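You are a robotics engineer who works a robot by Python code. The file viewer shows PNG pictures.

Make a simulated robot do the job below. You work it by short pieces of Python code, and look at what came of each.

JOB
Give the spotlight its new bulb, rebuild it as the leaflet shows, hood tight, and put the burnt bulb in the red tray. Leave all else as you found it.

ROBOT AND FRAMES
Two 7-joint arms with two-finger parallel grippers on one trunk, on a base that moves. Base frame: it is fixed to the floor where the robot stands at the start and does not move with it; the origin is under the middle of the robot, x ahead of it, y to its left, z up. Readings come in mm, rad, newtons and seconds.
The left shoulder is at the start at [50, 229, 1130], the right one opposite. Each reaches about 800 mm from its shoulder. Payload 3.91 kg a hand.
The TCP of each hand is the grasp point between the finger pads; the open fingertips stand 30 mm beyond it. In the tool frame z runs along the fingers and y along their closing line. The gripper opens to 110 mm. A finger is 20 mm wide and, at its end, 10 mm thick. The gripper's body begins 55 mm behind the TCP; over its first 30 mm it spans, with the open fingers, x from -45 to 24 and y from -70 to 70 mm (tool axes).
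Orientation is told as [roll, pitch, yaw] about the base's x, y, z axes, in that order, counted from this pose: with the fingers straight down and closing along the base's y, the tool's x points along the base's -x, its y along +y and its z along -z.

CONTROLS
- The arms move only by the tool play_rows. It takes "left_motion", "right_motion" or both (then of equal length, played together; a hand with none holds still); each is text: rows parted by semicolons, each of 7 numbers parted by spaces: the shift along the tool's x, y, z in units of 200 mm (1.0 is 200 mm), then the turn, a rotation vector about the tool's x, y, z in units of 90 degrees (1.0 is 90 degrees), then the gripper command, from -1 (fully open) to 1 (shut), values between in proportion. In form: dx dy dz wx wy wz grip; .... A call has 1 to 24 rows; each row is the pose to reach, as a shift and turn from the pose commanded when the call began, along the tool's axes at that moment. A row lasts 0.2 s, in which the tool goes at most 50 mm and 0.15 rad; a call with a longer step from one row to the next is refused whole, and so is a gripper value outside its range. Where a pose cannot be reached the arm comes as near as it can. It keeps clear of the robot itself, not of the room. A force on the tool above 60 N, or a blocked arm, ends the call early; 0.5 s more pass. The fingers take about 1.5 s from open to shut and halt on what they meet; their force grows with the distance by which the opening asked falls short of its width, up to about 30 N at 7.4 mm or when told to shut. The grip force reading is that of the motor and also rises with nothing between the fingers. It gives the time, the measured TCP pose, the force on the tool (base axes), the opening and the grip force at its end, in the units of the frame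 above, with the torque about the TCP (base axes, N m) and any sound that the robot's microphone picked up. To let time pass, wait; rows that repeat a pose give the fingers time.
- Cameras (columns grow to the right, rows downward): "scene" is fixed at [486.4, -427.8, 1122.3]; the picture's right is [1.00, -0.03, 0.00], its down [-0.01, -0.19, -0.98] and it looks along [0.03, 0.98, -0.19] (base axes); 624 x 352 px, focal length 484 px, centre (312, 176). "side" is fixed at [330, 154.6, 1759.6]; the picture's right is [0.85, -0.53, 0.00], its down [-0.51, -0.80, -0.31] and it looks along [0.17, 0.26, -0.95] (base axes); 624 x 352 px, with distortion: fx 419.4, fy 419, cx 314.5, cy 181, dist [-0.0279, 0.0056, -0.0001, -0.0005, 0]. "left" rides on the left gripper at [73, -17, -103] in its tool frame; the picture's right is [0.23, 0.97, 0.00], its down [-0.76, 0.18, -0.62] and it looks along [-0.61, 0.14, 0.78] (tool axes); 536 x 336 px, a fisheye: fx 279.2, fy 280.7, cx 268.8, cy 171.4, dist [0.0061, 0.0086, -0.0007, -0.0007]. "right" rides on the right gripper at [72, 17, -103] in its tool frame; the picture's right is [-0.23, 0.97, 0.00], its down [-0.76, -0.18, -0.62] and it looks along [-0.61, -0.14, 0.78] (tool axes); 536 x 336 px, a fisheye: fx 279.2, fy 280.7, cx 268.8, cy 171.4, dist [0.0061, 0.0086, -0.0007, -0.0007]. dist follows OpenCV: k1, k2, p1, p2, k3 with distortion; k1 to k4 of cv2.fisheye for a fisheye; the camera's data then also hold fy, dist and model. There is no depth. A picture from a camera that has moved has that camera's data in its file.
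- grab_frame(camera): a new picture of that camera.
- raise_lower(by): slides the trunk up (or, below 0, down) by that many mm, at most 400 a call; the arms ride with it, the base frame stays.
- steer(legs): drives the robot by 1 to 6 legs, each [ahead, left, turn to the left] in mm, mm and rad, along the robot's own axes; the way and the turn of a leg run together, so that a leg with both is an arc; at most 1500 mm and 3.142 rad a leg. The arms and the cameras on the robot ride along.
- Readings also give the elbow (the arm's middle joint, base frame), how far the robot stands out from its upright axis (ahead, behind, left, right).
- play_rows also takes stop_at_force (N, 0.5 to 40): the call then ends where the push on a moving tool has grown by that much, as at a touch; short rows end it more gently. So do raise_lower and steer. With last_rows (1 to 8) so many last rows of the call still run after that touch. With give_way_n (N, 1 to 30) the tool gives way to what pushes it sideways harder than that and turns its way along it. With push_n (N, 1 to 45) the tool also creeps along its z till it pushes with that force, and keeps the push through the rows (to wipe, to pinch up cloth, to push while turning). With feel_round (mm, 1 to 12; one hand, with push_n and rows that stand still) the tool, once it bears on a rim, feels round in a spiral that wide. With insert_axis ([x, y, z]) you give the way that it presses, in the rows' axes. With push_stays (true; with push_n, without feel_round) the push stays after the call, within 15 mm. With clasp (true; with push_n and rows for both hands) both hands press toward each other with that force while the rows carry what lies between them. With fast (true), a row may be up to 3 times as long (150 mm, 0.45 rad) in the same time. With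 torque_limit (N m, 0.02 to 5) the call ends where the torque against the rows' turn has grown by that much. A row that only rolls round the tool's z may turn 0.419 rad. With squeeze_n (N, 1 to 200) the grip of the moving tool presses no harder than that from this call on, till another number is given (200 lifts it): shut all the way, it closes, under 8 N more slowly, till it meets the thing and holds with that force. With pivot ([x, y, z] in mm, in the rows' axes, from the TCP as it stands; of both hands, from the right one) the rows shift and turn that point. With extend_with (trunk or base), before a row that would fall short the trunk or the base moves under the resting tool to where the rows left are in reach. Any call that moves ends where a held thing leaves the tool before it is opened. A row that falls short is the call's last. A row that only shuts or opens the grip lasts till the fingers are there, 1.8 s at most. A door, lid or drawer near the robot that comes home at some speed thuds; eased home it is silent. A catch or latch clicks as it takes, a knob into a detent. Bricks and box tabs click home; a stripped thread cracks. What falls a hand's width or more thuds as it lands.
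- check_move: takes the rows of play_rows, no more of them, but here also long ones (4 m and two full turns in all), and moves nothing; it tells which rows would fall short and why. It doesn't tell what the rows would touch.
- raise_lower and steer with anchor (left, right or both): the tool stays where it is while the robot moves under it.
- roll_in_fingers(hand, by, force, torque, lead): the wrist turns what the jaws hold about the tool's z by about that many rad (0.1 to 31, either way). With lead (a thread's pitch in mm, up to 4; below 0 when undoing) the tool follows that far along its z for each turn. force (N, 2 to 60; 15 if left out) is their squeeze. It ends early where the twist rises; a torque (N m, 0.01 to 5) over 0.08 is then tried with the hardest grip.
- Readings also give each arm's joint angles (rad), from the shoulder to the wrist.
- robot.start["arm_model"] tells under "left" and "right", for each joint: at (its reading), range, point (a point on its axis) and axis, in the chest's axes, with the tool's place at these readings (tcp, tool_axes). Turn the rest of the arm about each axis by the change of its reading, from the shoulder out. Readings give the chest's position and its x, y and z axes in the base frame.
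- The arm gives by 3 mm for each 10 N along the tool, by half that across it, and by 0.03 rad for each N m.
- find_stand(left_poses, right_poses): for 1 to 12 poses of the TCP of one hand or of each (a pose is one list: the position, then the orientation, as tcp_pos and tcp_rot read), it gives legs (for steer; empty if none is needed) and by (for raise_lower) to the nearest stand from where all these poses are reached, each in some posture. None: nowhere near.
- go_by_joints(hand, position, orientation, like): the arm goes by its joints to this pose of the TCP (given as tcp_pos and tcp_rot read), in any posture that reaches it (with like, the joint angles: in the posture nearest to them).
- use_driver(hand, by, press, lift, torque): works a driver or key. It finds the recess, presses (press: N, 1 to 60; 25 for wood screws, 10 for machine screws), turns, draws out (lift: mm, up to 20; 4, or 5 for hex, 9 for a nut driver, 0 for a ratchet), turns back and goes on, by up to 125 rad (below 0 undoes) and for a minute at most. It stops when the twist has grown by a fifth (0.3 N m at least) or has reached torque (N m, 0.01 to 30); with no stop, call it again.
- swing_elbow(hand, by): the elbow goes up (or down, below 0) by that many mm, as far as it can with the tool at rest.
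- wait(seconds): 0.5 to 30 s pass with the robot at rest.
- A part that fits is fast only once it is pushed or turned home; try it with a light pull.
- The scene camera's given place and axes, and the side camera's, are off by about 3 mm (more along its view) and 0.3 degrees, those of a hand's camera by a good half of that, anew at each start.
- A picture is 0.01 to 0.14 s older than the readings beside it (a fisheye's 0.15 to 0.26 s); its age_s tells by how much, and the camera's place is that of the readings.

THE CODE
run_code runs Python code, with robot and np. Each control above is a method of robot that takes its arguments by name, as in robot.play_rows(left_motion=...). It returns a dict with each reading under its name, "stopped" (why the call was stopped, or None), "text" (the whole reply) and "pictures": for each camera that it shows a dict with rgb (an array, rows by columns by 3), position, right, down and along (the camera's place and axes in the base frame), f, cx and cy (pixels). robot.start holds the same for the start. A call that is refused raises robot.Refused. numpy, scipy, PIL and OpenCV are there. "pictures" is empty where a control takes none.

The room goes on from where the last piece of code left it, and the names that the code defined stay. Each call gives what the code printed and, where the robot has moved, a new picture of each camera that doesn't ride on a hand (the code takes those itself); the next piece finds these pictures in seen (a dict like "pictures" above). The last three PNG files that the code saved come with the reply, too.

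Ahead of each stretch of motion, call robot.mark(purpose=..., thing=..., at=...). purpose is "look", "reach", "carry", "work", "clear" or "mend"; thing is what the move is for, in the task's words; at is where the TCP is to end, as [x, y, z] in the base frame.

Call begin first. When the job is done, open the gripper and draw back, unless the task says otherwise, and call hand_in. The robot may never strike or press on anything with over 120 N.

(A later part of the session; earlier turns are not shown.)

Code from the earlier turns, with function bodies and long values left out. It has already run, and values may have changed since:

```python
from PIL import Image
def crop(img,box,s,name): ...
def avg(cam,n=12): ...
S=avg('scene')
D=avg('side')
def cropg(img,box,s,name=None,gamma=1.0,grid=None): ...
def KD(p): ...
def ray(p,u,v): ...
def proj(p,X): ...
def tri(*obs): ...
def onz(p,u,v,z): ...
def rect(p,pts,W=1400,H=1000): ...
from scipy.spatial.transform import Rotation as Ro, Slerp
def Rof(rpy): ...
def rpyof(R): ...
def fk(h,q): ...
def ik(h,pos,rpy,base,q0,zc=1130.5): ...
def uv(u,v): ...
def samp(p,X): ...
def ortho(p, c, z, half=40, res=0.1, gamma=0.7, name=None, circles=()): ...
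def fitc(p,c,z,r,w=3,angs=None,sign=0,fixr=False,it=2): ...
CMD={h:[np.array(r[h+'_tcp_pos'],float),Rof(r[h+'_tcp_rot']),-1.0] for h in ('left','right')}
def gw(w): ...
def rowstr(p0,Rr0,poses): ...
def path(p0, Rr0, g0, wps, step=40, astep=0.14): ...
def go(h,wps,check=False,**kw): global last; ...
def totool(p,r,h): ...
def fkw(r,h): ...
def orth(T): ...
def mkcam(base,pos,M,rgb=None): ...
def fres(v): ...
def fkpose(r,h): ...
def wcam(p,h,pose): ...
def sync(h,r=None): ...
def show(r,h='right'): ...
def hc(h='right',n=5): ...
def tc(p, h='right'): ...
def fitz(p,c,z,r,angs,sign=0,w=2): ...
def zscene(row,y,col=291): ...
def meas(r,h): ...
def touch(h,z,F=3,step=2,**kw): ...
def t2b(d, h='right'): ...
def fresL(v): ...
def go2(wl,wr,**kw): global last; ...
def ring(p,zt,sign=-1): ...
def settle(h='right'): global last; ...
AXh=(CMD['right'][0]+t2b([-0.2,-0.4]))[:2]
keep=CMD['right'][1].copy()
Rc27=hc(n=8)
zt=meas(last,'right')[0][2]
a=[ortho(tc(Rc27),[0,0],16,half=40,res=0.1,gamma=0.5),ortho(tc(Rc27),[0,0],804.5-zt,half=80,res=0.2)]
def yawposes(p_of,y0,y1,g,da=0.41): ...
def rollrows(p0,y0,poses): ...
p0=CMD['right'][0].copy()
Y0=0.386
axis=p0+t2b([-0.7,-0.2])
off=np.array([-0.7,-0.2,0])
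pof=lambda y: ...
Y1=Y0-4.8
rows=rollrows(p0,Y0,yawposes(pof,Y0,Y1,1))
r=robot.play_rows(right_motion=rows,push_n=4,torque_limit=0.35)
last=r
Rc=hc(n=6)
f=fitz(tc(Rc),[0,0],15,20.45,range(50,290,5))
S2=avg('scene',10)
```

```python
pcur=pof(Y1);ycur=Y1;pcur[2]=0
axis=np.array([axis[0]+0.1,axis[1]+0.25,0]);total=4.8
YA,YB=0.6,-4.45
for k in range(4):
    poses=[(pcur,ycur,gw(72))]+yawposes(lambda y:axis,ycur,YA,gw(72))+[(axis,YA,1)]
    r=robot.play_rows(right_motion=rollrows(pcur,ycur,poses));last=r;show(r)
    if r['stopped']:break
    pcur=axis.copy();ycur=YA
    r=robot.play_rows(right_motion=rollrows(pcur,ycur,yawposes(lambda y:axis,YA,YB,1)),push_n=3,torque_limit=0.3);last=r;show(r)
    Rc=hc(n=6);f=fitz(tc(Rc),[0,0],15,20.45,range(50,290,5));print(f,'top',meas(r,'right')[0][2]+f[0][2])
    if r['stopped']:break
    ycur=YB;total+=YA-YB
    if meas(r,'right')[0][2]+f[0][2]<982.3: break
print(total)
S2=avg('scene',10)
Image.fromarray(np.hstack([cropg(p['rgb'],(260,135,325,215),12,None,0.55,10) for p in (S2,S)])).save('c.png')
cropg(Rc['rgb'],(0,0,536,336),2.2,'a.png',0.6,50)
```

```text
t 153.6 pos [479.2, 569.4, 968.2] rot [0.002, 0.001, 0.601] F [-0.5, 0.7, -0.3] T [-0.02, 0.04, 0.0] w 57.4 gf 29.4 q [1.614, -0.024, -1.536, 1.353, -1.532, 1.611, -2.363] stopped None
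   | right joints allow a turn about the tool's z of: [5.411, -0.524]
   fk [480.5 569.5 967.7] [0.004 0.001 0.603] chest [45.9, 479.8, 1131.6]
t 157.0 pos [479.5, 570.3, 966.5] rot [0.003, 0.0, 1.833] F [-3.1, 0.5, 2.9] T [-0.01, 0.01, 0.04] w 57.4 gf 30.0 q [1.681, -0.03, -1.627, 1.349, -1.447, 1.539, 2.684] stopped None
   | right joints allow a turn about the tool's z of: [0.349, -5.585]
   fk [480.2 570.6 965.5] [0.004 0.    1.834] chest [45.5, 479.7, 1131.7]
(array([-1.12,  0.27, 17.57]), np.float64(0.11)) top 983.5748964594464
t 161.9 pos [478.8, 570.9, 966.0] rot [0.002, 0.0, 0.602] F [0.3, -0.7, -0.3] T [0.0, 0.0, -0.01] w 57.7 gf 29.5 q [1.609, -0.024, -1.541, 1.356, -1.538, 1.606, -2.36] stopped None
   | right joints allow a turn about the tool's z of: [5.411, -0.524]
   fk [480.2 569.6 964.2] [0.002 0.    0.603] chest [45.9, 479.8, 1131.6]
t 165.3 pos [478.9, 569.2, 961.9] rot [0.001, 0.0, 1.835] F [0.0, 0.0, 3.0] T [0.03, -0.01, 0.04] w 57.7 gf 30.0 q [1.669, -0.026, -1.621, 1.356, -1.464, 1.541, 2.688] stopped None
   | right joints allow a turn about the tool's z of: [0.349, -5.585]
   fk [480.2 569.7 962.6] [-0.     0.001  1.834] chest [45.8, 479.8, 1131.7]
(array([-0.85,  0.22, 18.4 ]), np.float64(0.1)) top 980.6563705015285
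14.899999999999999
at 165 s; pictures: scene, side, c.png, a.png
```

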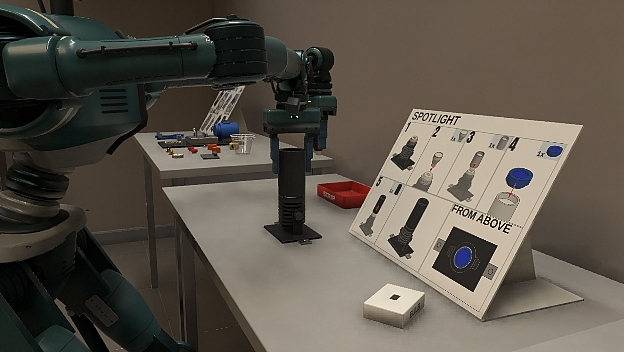

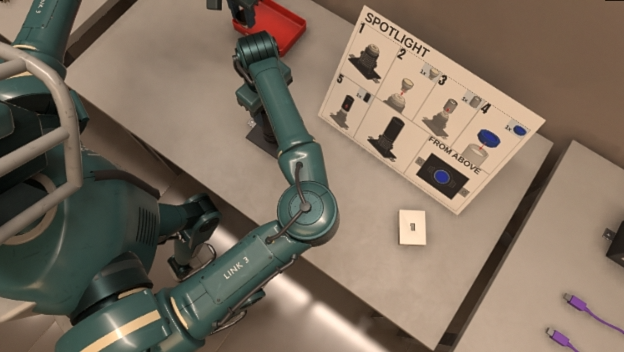

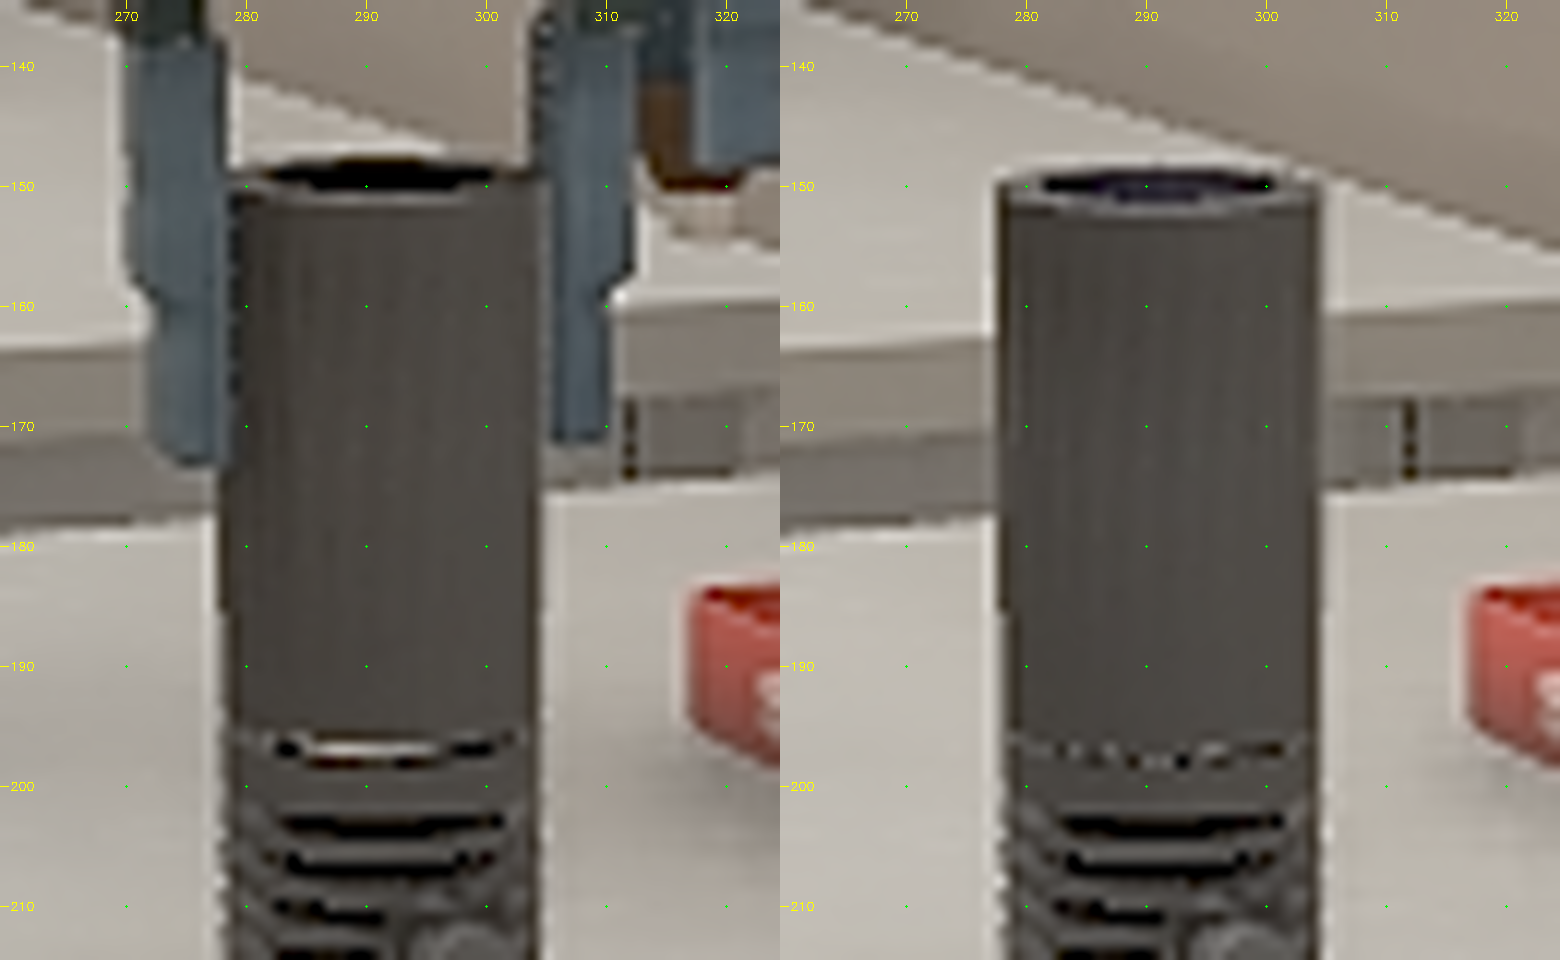

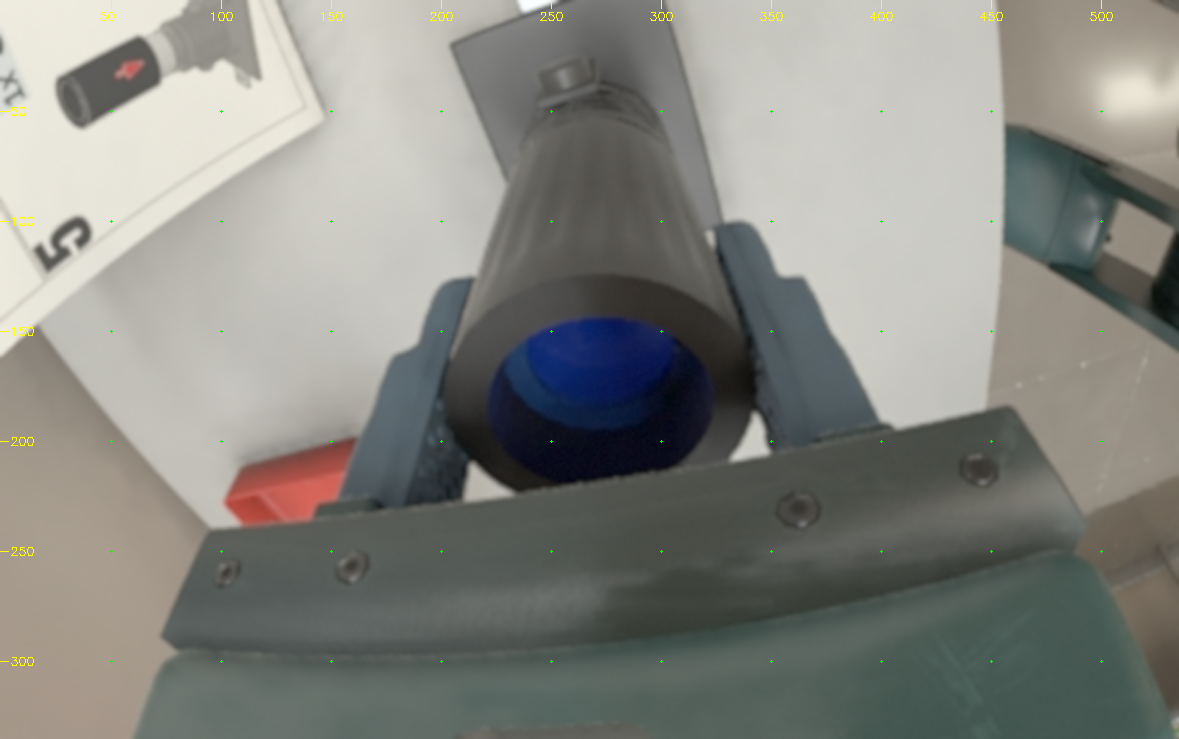

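```python
YA=0.0
poses=[(pcur,ycur,gw(72))]+yawposes(lambda y:axis,ycur,YA,gw(72))+[(axis,YA,1)]
r=robot.play_rows(right_motion=rollrows(pcur,ycur,poses));last=r;show(r)
ycur=YA
poses=yawposes(lambda y:axis,0,-1.2,1,0.31)+yawposes(lambda y:axis,-1.2,-3.2,1,0.101)
r=robot.play_rows(right_motion=rollrows(pcur,ycur,poses),push_n=2,torque_limit=0.3);last=r;show(r)
Rc=hc(n=6);f=fitz(tc(Rc),[0,0],18,20.45,range(50,290,5));print(f,'top',meas(r,'right')[0][2]+f[0][2])
S2=avg('scene',10)
Image.fromarray(np.hstack([cropg(p['rgb'],(260,135,325,215),12,None,0.55,10) for p in (S2,S)])).save('c.png')
cropg(Rc['rgb'],(0,0,536,336),2.2,'a.png',0.6,50)
```

```text
t 169.3 pos [479.3, 569.0, 961.4] rot [0.003, -0.002, 0.002] F [1.2, 0.4, -0.9] T [0.01, 0.05, 0.0] w 56.4 gf 29.9 q [1.609, -0.023, -1.55, 1.36, -1.538, 1.593, -1.758] stopped None
   | right joints allow a turn about the tool's z of: [4.712, -1.222]
   fk [480.  570.2 961.4] [ 0.005 -0.001  0.003] chest [45.9, 479.8, 1131.6]
t 174.5 pos [480.0, 570.6, 961.6] rot [0.002, -0.003, 3.084] F [-2.3, 1.1, 0.4] T [-0.27, 0.01, 0.04] w 56.4 gf 29.3 q [1.642, -0.026, -1.595, 1.356, -1.494, 1.564, 1.442] stopped None
   | right joints allow a turn about the tool's z of: [1.571, -4.363]
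   fk [479.6 569.6 960.2] [ 0.003 -0.002  3.083] chest [45.7, 479.9, 1131.6]
(array([-1.16,  0.13, 19.12]), np.float64(0.1)) top 980.0278048971326
at 175 s; pictures: scene, side, c.png, a.png
```

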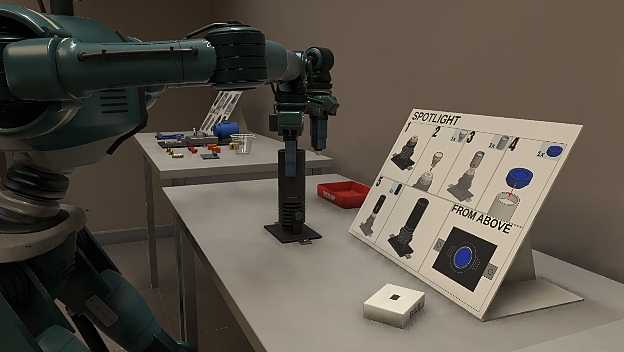

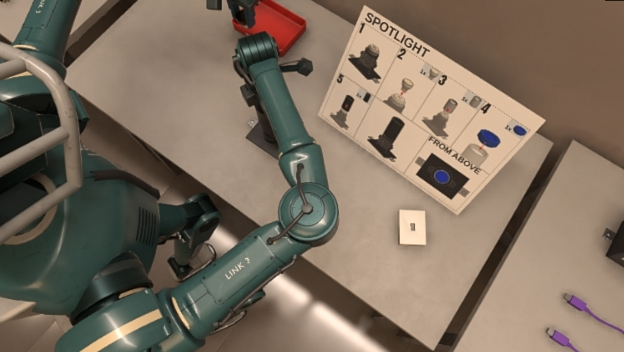

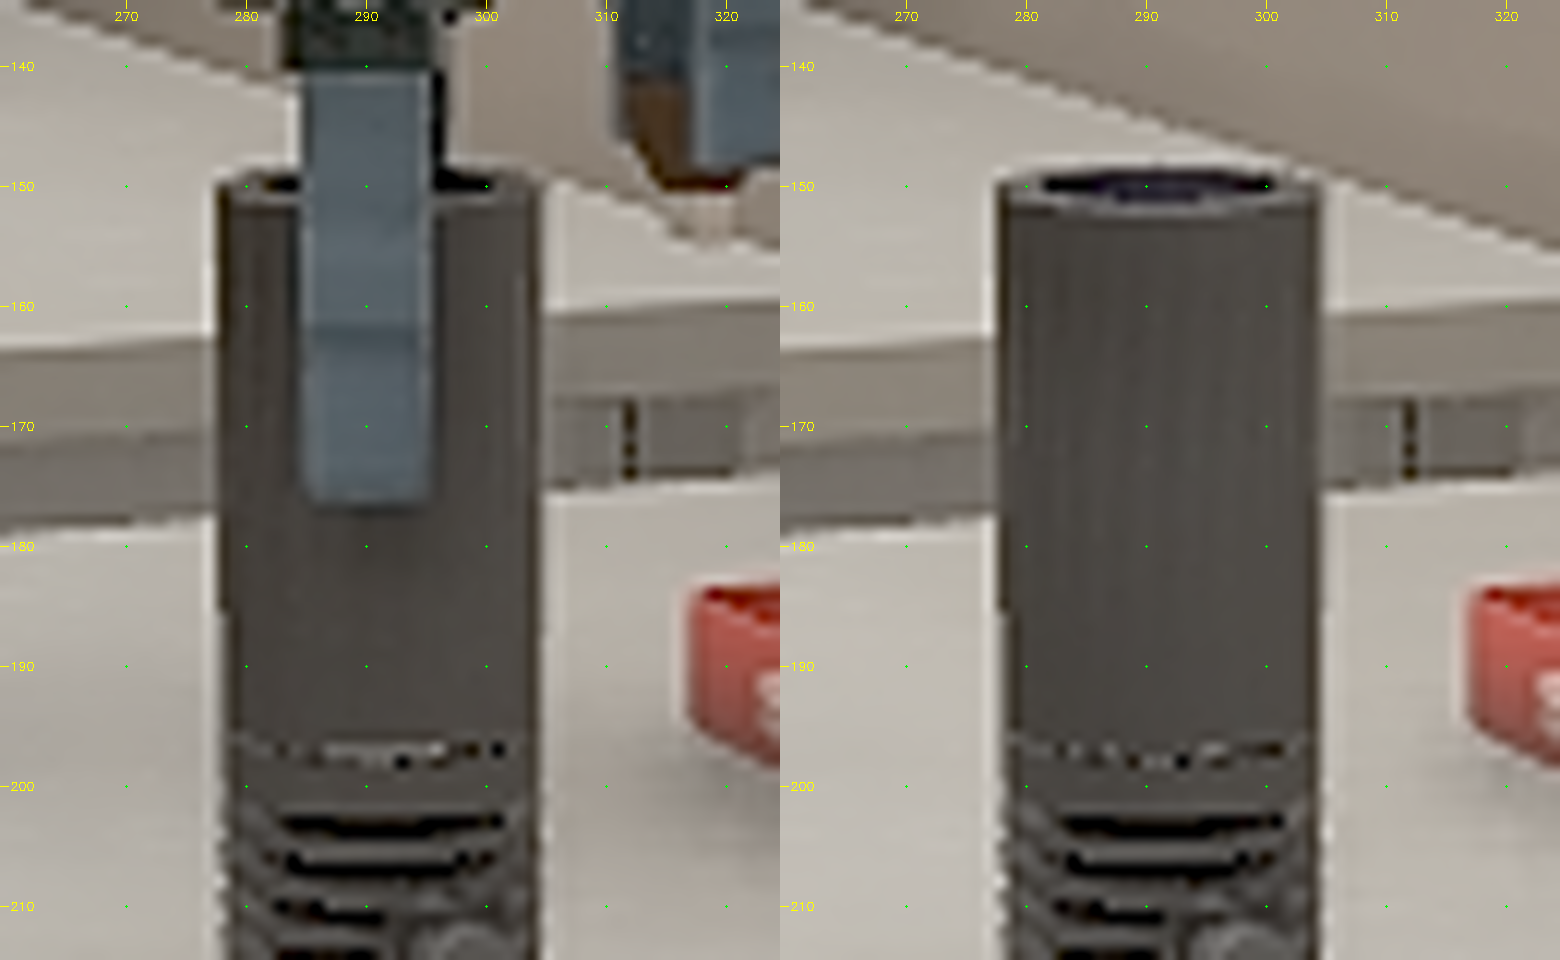

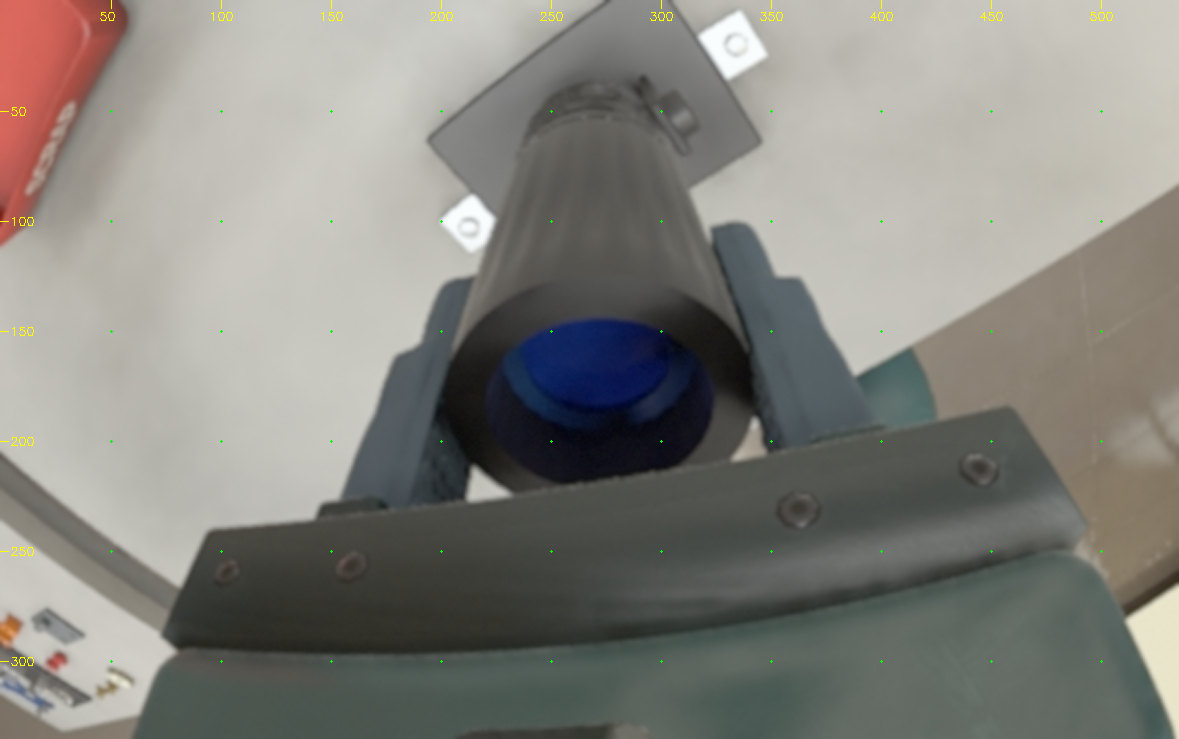

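```python
ycur=-3.2
poses=yawposes(lambda y:axis,-3.2,-4.64,1,0.0601)
r=robot.play_rows(right_motion=rollrows(pcur,ycur,poses),torque_limit=0.3);last=r;show(r)
Rc=hc(n=6);Rc_t1=Rc;f=fitz(tc(Rc),[0,0],18,20.45,range(50,290,5));print(f,'top',meas(r,'right')[0][2]+f[0][2])
S2=avg('scene',10)
Image.fromarray(np.hstack([cropg(p['rgb'],(260,135,325,215),12,None,0.55,10) for p in (S2,S)])).save('c.png')
cropg(Rc['rgb'],(0,0,536,336),2.2,'a.png',0.6,50)
```

```text
t 179.2 pos [480.2, 570.9, 961.3] rot [0.004, -0.002, 2.335] F [-0.7, -0.2, -0.4] T [0.01, 0.04, 0.12] w 56.4 gf 29.6 q [1.653, -0.026, -1.611, 1.354, -1.478, 1.55, 2.187] stopped stopped in row 14 (right hand): the torque grew by the amount asked; the commanded pose is now the measured one
   | right joints allow a turn about the tool's z of: [0.873, -5.061]
   | stopped in row 14 (right hand): the torque grew by the amount asked; the commanded pose is now the measured one
   fk [480.  569.5 959.6] [ 0.004 -0.001  2.335] chest [45.9, 479.8, 1131.6]
(array([-1.09,  0.15, 19.  ]), np.float64(0.13)) top 979.4404166669399
at 179 s; pictures: scene, side, c.png, a.png
```

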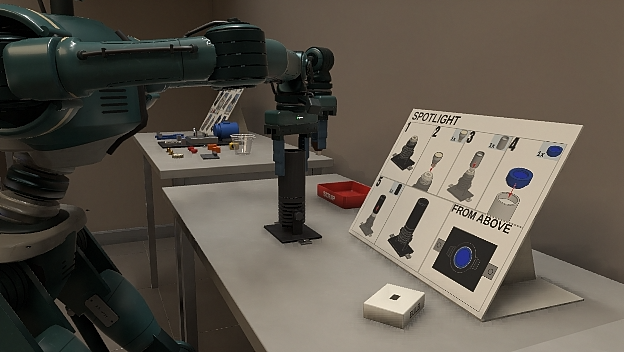

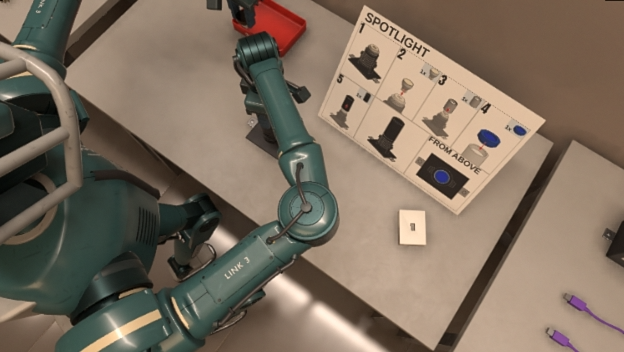

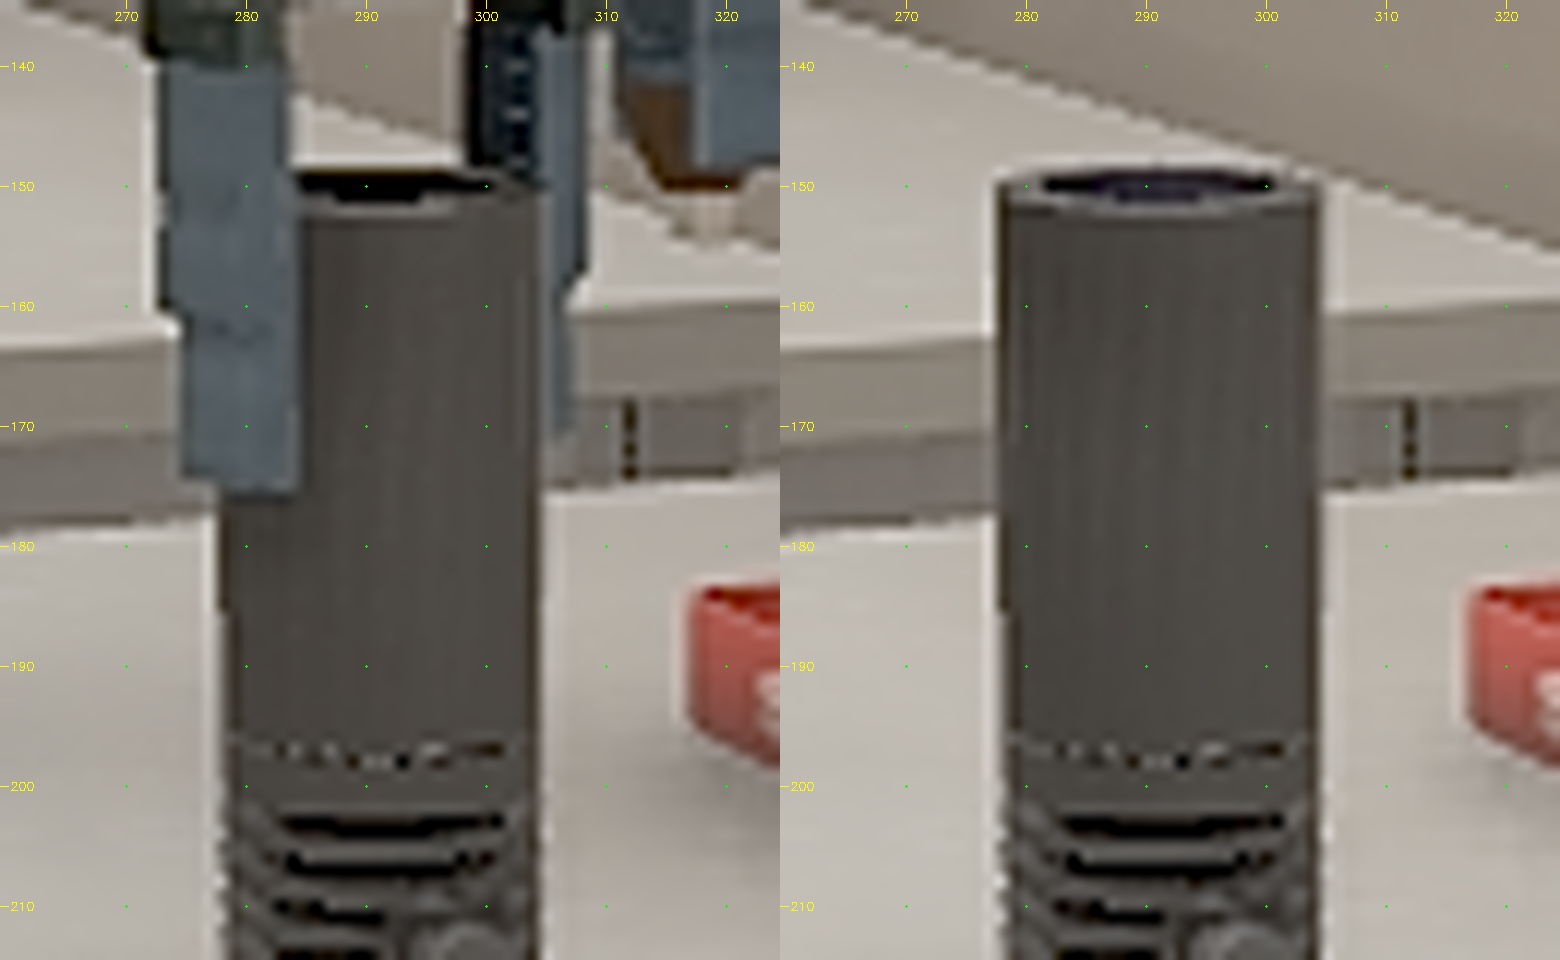

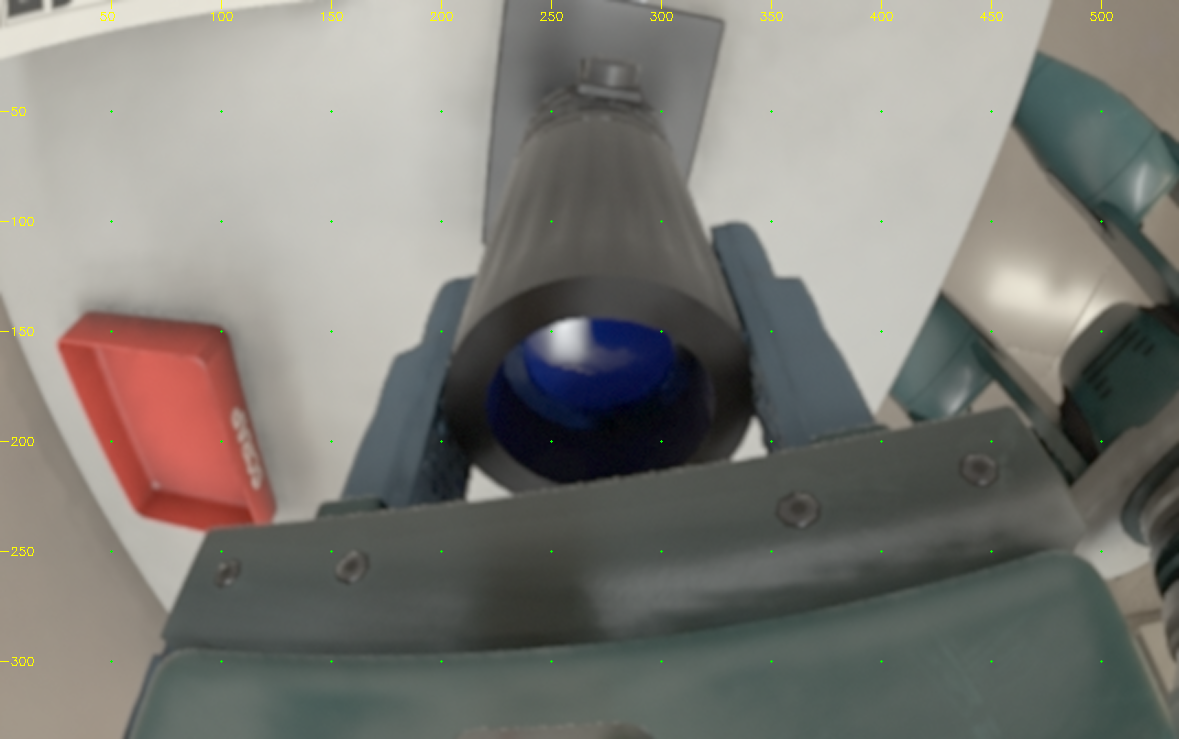

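```python
ycur=2.335-2*np.pi
poses=yawposes(lambda y:axis,ycur,ycur-0.24,1,0.0121)
r=robot.play_rows(right_motion=rollrows(pcur,ycur,poses),torque_limit=0.45);last=r;show(r)
Lc=hc('left',6)
cropg(Lc['rgb'],(0,0,536,336),2.2,'a.png',0.7,50)
ortho(Lc,[600,850],832,half=130,res=0.3,name='b.png')
print(fitc(tc(Lc,'left'),[0,0],-13.5,17.1,w=2.5,angs=range(-40,55,5)))
show(r,'left');print(CMD['left'][0])
```

```text
t 180.3 pos [480.2, 570.9, 961.3] rot [0.004, -0.002, 2.335] F [0.0, 0.0, -0.2] T [-0.02, 0.01, 0.04] w 56.4 gf 29.8 q [1.655, -0.026, -1.611, 1.354, -1.478, 1.55, 2.187] stopped stopped in row 4 (right hand): the torque grew by the amount asked; the commanded pose is now the measured one
   | right joints allow a turn about the tool's z of: [0.873, -5.061]
   | stopped in row 4 (right hand): the torque grew by the amount asked; the commanded pose is now the measured one
   fk [480.4 569.5 960.4] [0.003 0.    2.335] chest [45.9, 479.8, 1131.6]
[ 0.81  0.27 17.21  0.04]
t 180.3 pos [546.1, 799.4, 984.3] rot [-0.002, 0.0, 0.388] F [-0.5, 0.0, 0.0] T [0.03, 0.0, -0.02] w 33.9 gf 17.6 q [1.609, 0.956, -1.491, 1.559, -1.55, 1.681, -2.154] stopped stopped in row 4 (right hand): the torque grew by the amount asked; the commanded pose is now the measured one
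   | right joints allow a turn about the tool's z of: [0.873, -5.061]
   | stopped in row 4 (right hand): the torque grew by the amount asked; the commanded pose is now the measured one
   fk [546.1 798.  983. ] [-0.001 -0.001  0.385] chest [45.9, 479.8, 1131.6]
[545. 800. 985.]
at 180 s; pictures: scene, side, a.png, b.png
```

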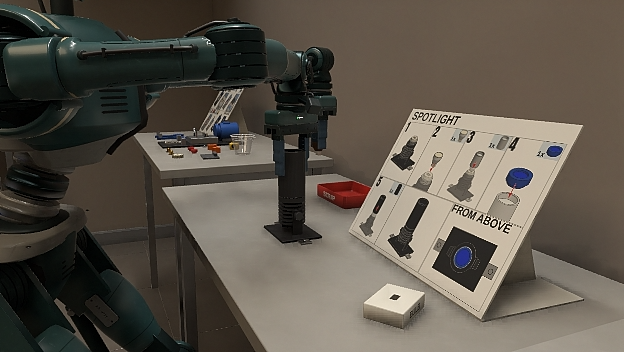

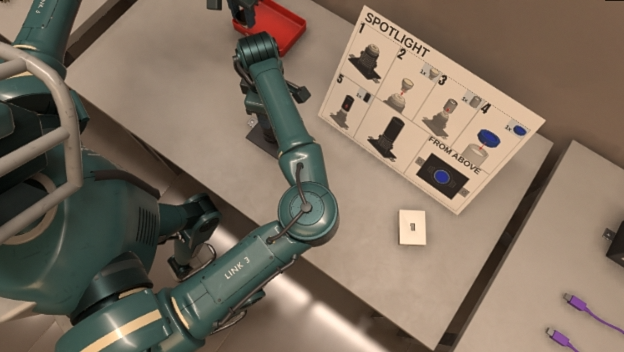

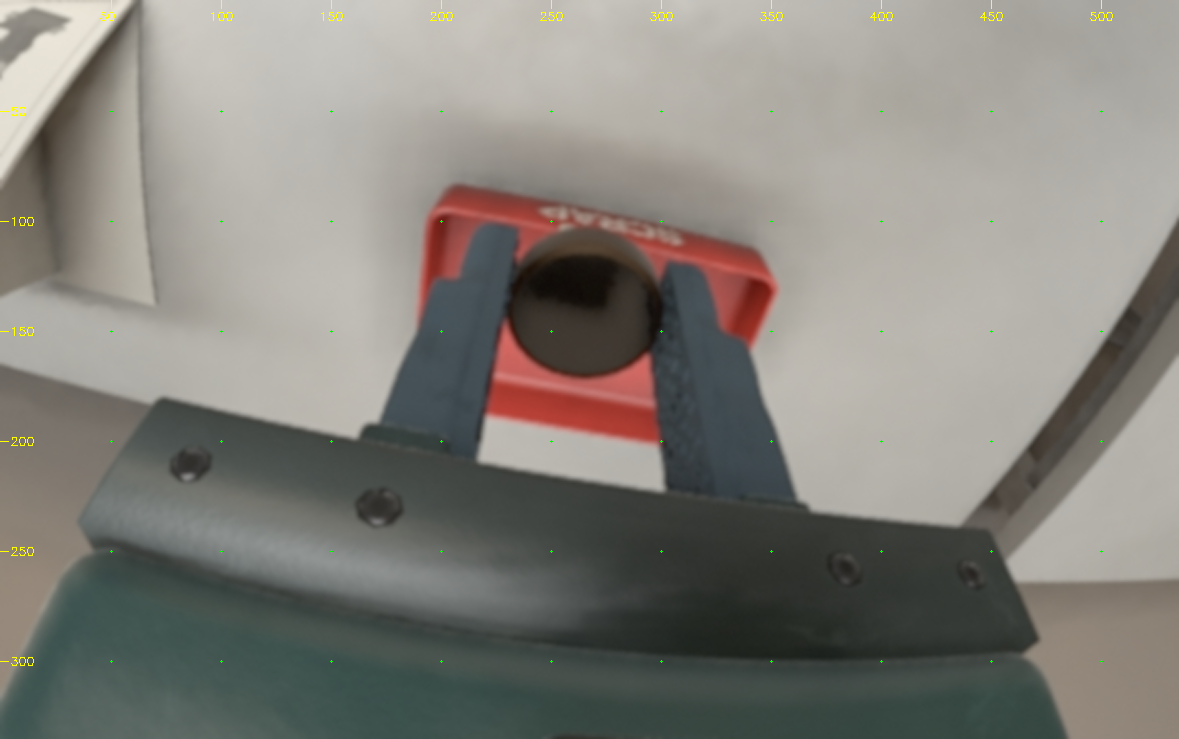

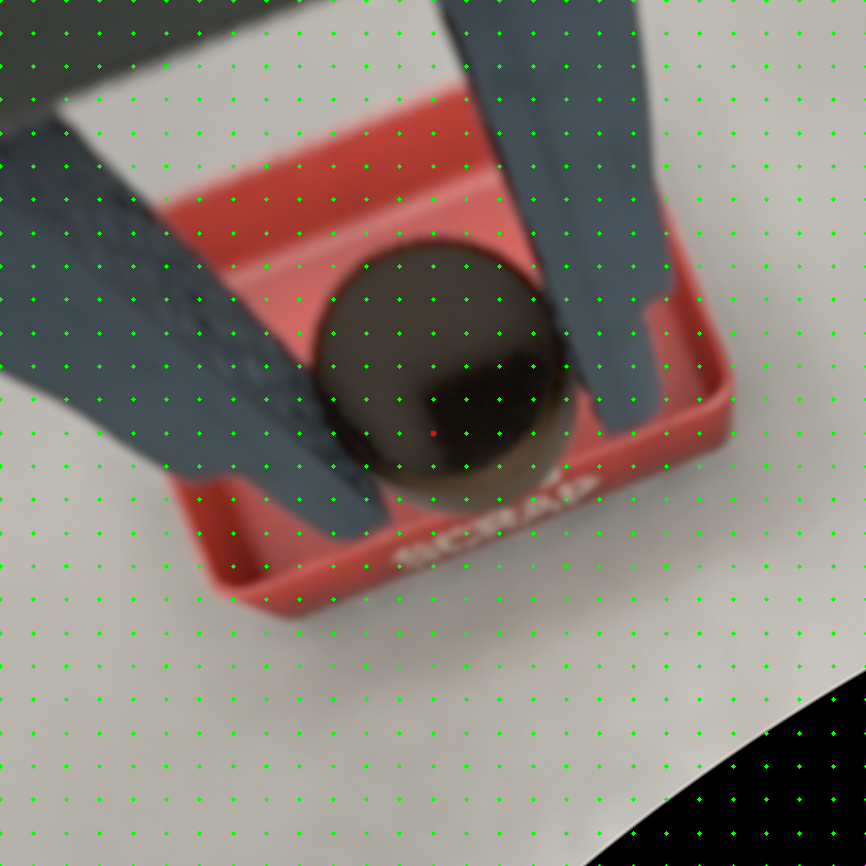

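```python
CMD['right']=[*meas(last,'right'),1]
p=CMD['right'][0].copy()
TR=np.array([622.,853.])
wl=[([590,832,945],None,None,36),([*TR,895],None,None,32),([*TR,866],None,None,15)]
go('left',wl+[([*TR,845],None,None)],check=True)
wr=[([p[0],p[1],1030],None,None,35),([465,540,1065],[0,0,2.335],None),([400,400,1100],None,None,42)]
go('right',wr,check=True)
robot.mark(purpose="clear",thing="hood",at=[400,400,1100])
go('right',[(p,None,gw(90))]+wr)
robot.mark(purpose="carry",thing="burnt bulb",at=[*TR,853])
r=go('left',wl)
Lc=hc('left',6)
cropg(Lc['rgb'],(0,0,536,336),2.2,'a.png',0.7,50)
```

```text
7 every row is in reach
8 every row is in reach
t 183.0 pos [397.4, 398.0, 1101.2] rot [-0.003, -0.002, 2.337] F [-0.1, 0.2, -0.4] T [-0.03, 0.0, -0.01] w 90.1 gf 0.1 q [1.925, 0.546, -1.426, 1.962, -1.161, 1.745, 2.283] stopped None
   | right joints allow a turn about the tool's z of: [1.396, -5.236]
   fk [ 399.4  398.4 1099.4] [-0.004 -0.001  2.337] chest [45.2, 479.5, 1132.4]
t 184.6 pos [622.9, 852.1, 866.9] rot [-0.002, -0.002, 0.388] F [0.3, -0.2, 0.1] T [-0.01, -0.01, 0.02] w 33.9 gf 17.4 q [1.41, 0.757, -1.534, 1.012, -1.63, 1.445, -2.501] stopped None
   | left joints allow a turn about the tool's z of: [0.349, -5.411]
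   fk [623.5 851.6 864.3] [-0.002 -0.001  0.387] chest [45.0, 479.5, 1132.3]
at 185 s; pictures: scene, side, a.png
```

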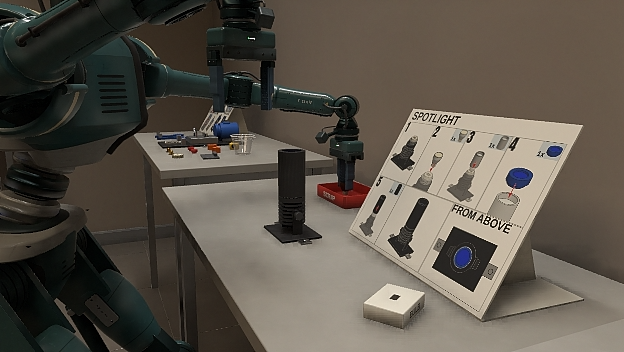

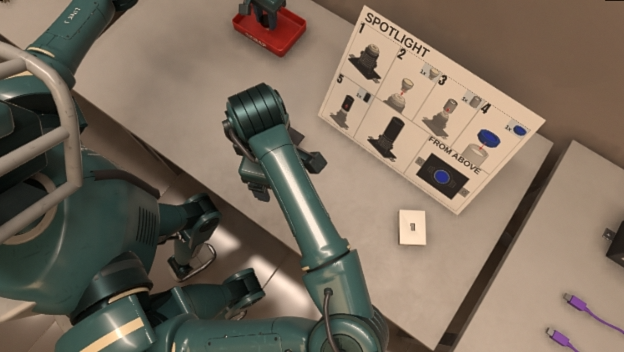

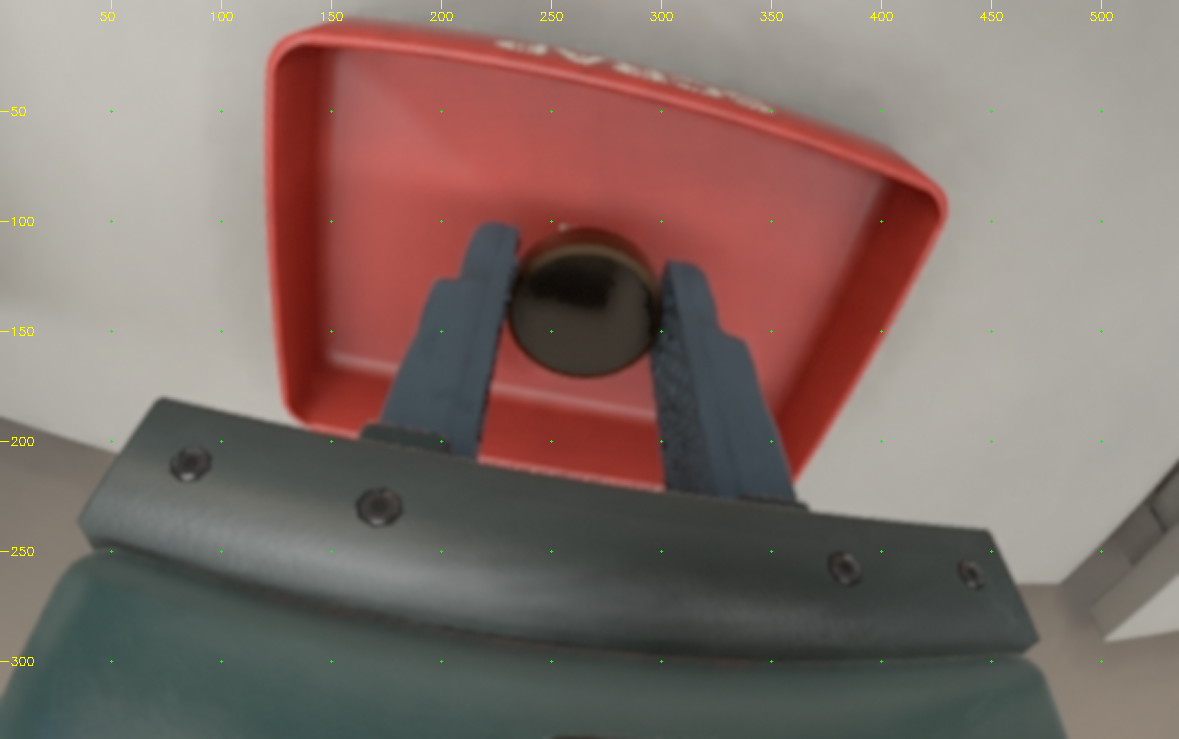

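```python
r=touch('left',845,F=2.5,step=1.5)
if r['stopped']:
    z=CMD['left'][0][2]
    robot.mark(purpose="clear",thing="burnt bulb",at=[450,800,1060])
    go('left',[([*TR,z],None,gw(70)),([*TR,905],None,None,27),([595,845,965],None,None),([450,800,1060],None,None,45)])
    settle('left')
Lc=hc('left',6);Rc=hc('right',6)
S2=avg('scene',10);D2=avg('side',10)
Image.fromarray(np.vstack([cropg(p['rgb'],(0,0,536,260),2.4,None,0.7) for p in (Lc,Rc)])).save('a.png')
Image.fromarray(np.hstack([cropg(p['rgb'],(255,135,435,335),4.5,None,0.6) for p in (S2,S)])).save('b.png')
Image.fromarray(np.hstack([cropg(p['rgb'],(220,0,320,70),8,None,0.8) for p in (D2,D)])).save('c.png')
```

```text
t 187.3 pos [622.1, 850.7, 853.1] rot [-0.002, 0.0, 0.388] F [-0.4, -1.0, 0.0] T [0.01, 0.01, 0.0] w 33.9 gf 18.0 q [1.386, 0.747, -1.536, 0.997, -1.634, 1.419, -2.506] stopped stopped in row 11 (left hand): the force on the tool changed by as much as was asked; the commanded pose now lies on the row's line, as far along as the tool got
   | left joints allow a turn about the tool's z of: [0.349, -5.411]
   | stopped in row 11 (left hand): the force on the tool changed by as much as was asked; the commanded pose now lies on the row's line, as far along as the tool got
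   fk [623.7 850.5 850.6] [-0.002 -0.001  0.386] chest [44.9, 479.4, 1132.3]
t 190.4 pos [450.7, 799.3, 1060.3] rot [-0.001, -0.004, 0.388] F [-0.2, 0.0, -0.6] T [0.0, 0.02, -0.04] w 69.9 gf 0.0 q [1.707, 1.159, -1.347, 1.906, -1.401, 1.876, -1.977] stopped None
   | left joints allow a turn about the tool's z of: [1.047, -4.887]
   fk [ 451.6  799.  1058.5] [-0.003 -0.004  0.388] chest [45.2, 479.5, 1132.3]
t 190.9 pos [450.8, 799.3, 1060.0] rot [0.0, 0.002, 0.389] F [0.5, -0.4, -0.5] T [-0.02, 0.02, -0.02] w 69.9 gf 0.0 q [1.705, 1.157, -1.349, 1.902, -1.4, 1.876, -1.979] stopped None
   | left_mean force: [-0.31, -0.02, 0.18]
   | right_mean force: [0.07, 0.27, 0.13]
   fk [ 452.   799.  1057.4] [-0.002  0.001  0.388] chest [45.0, 479.5, 1132.3]
at 191 s; pictures: scene, side, a.png, b.png, c.png
```

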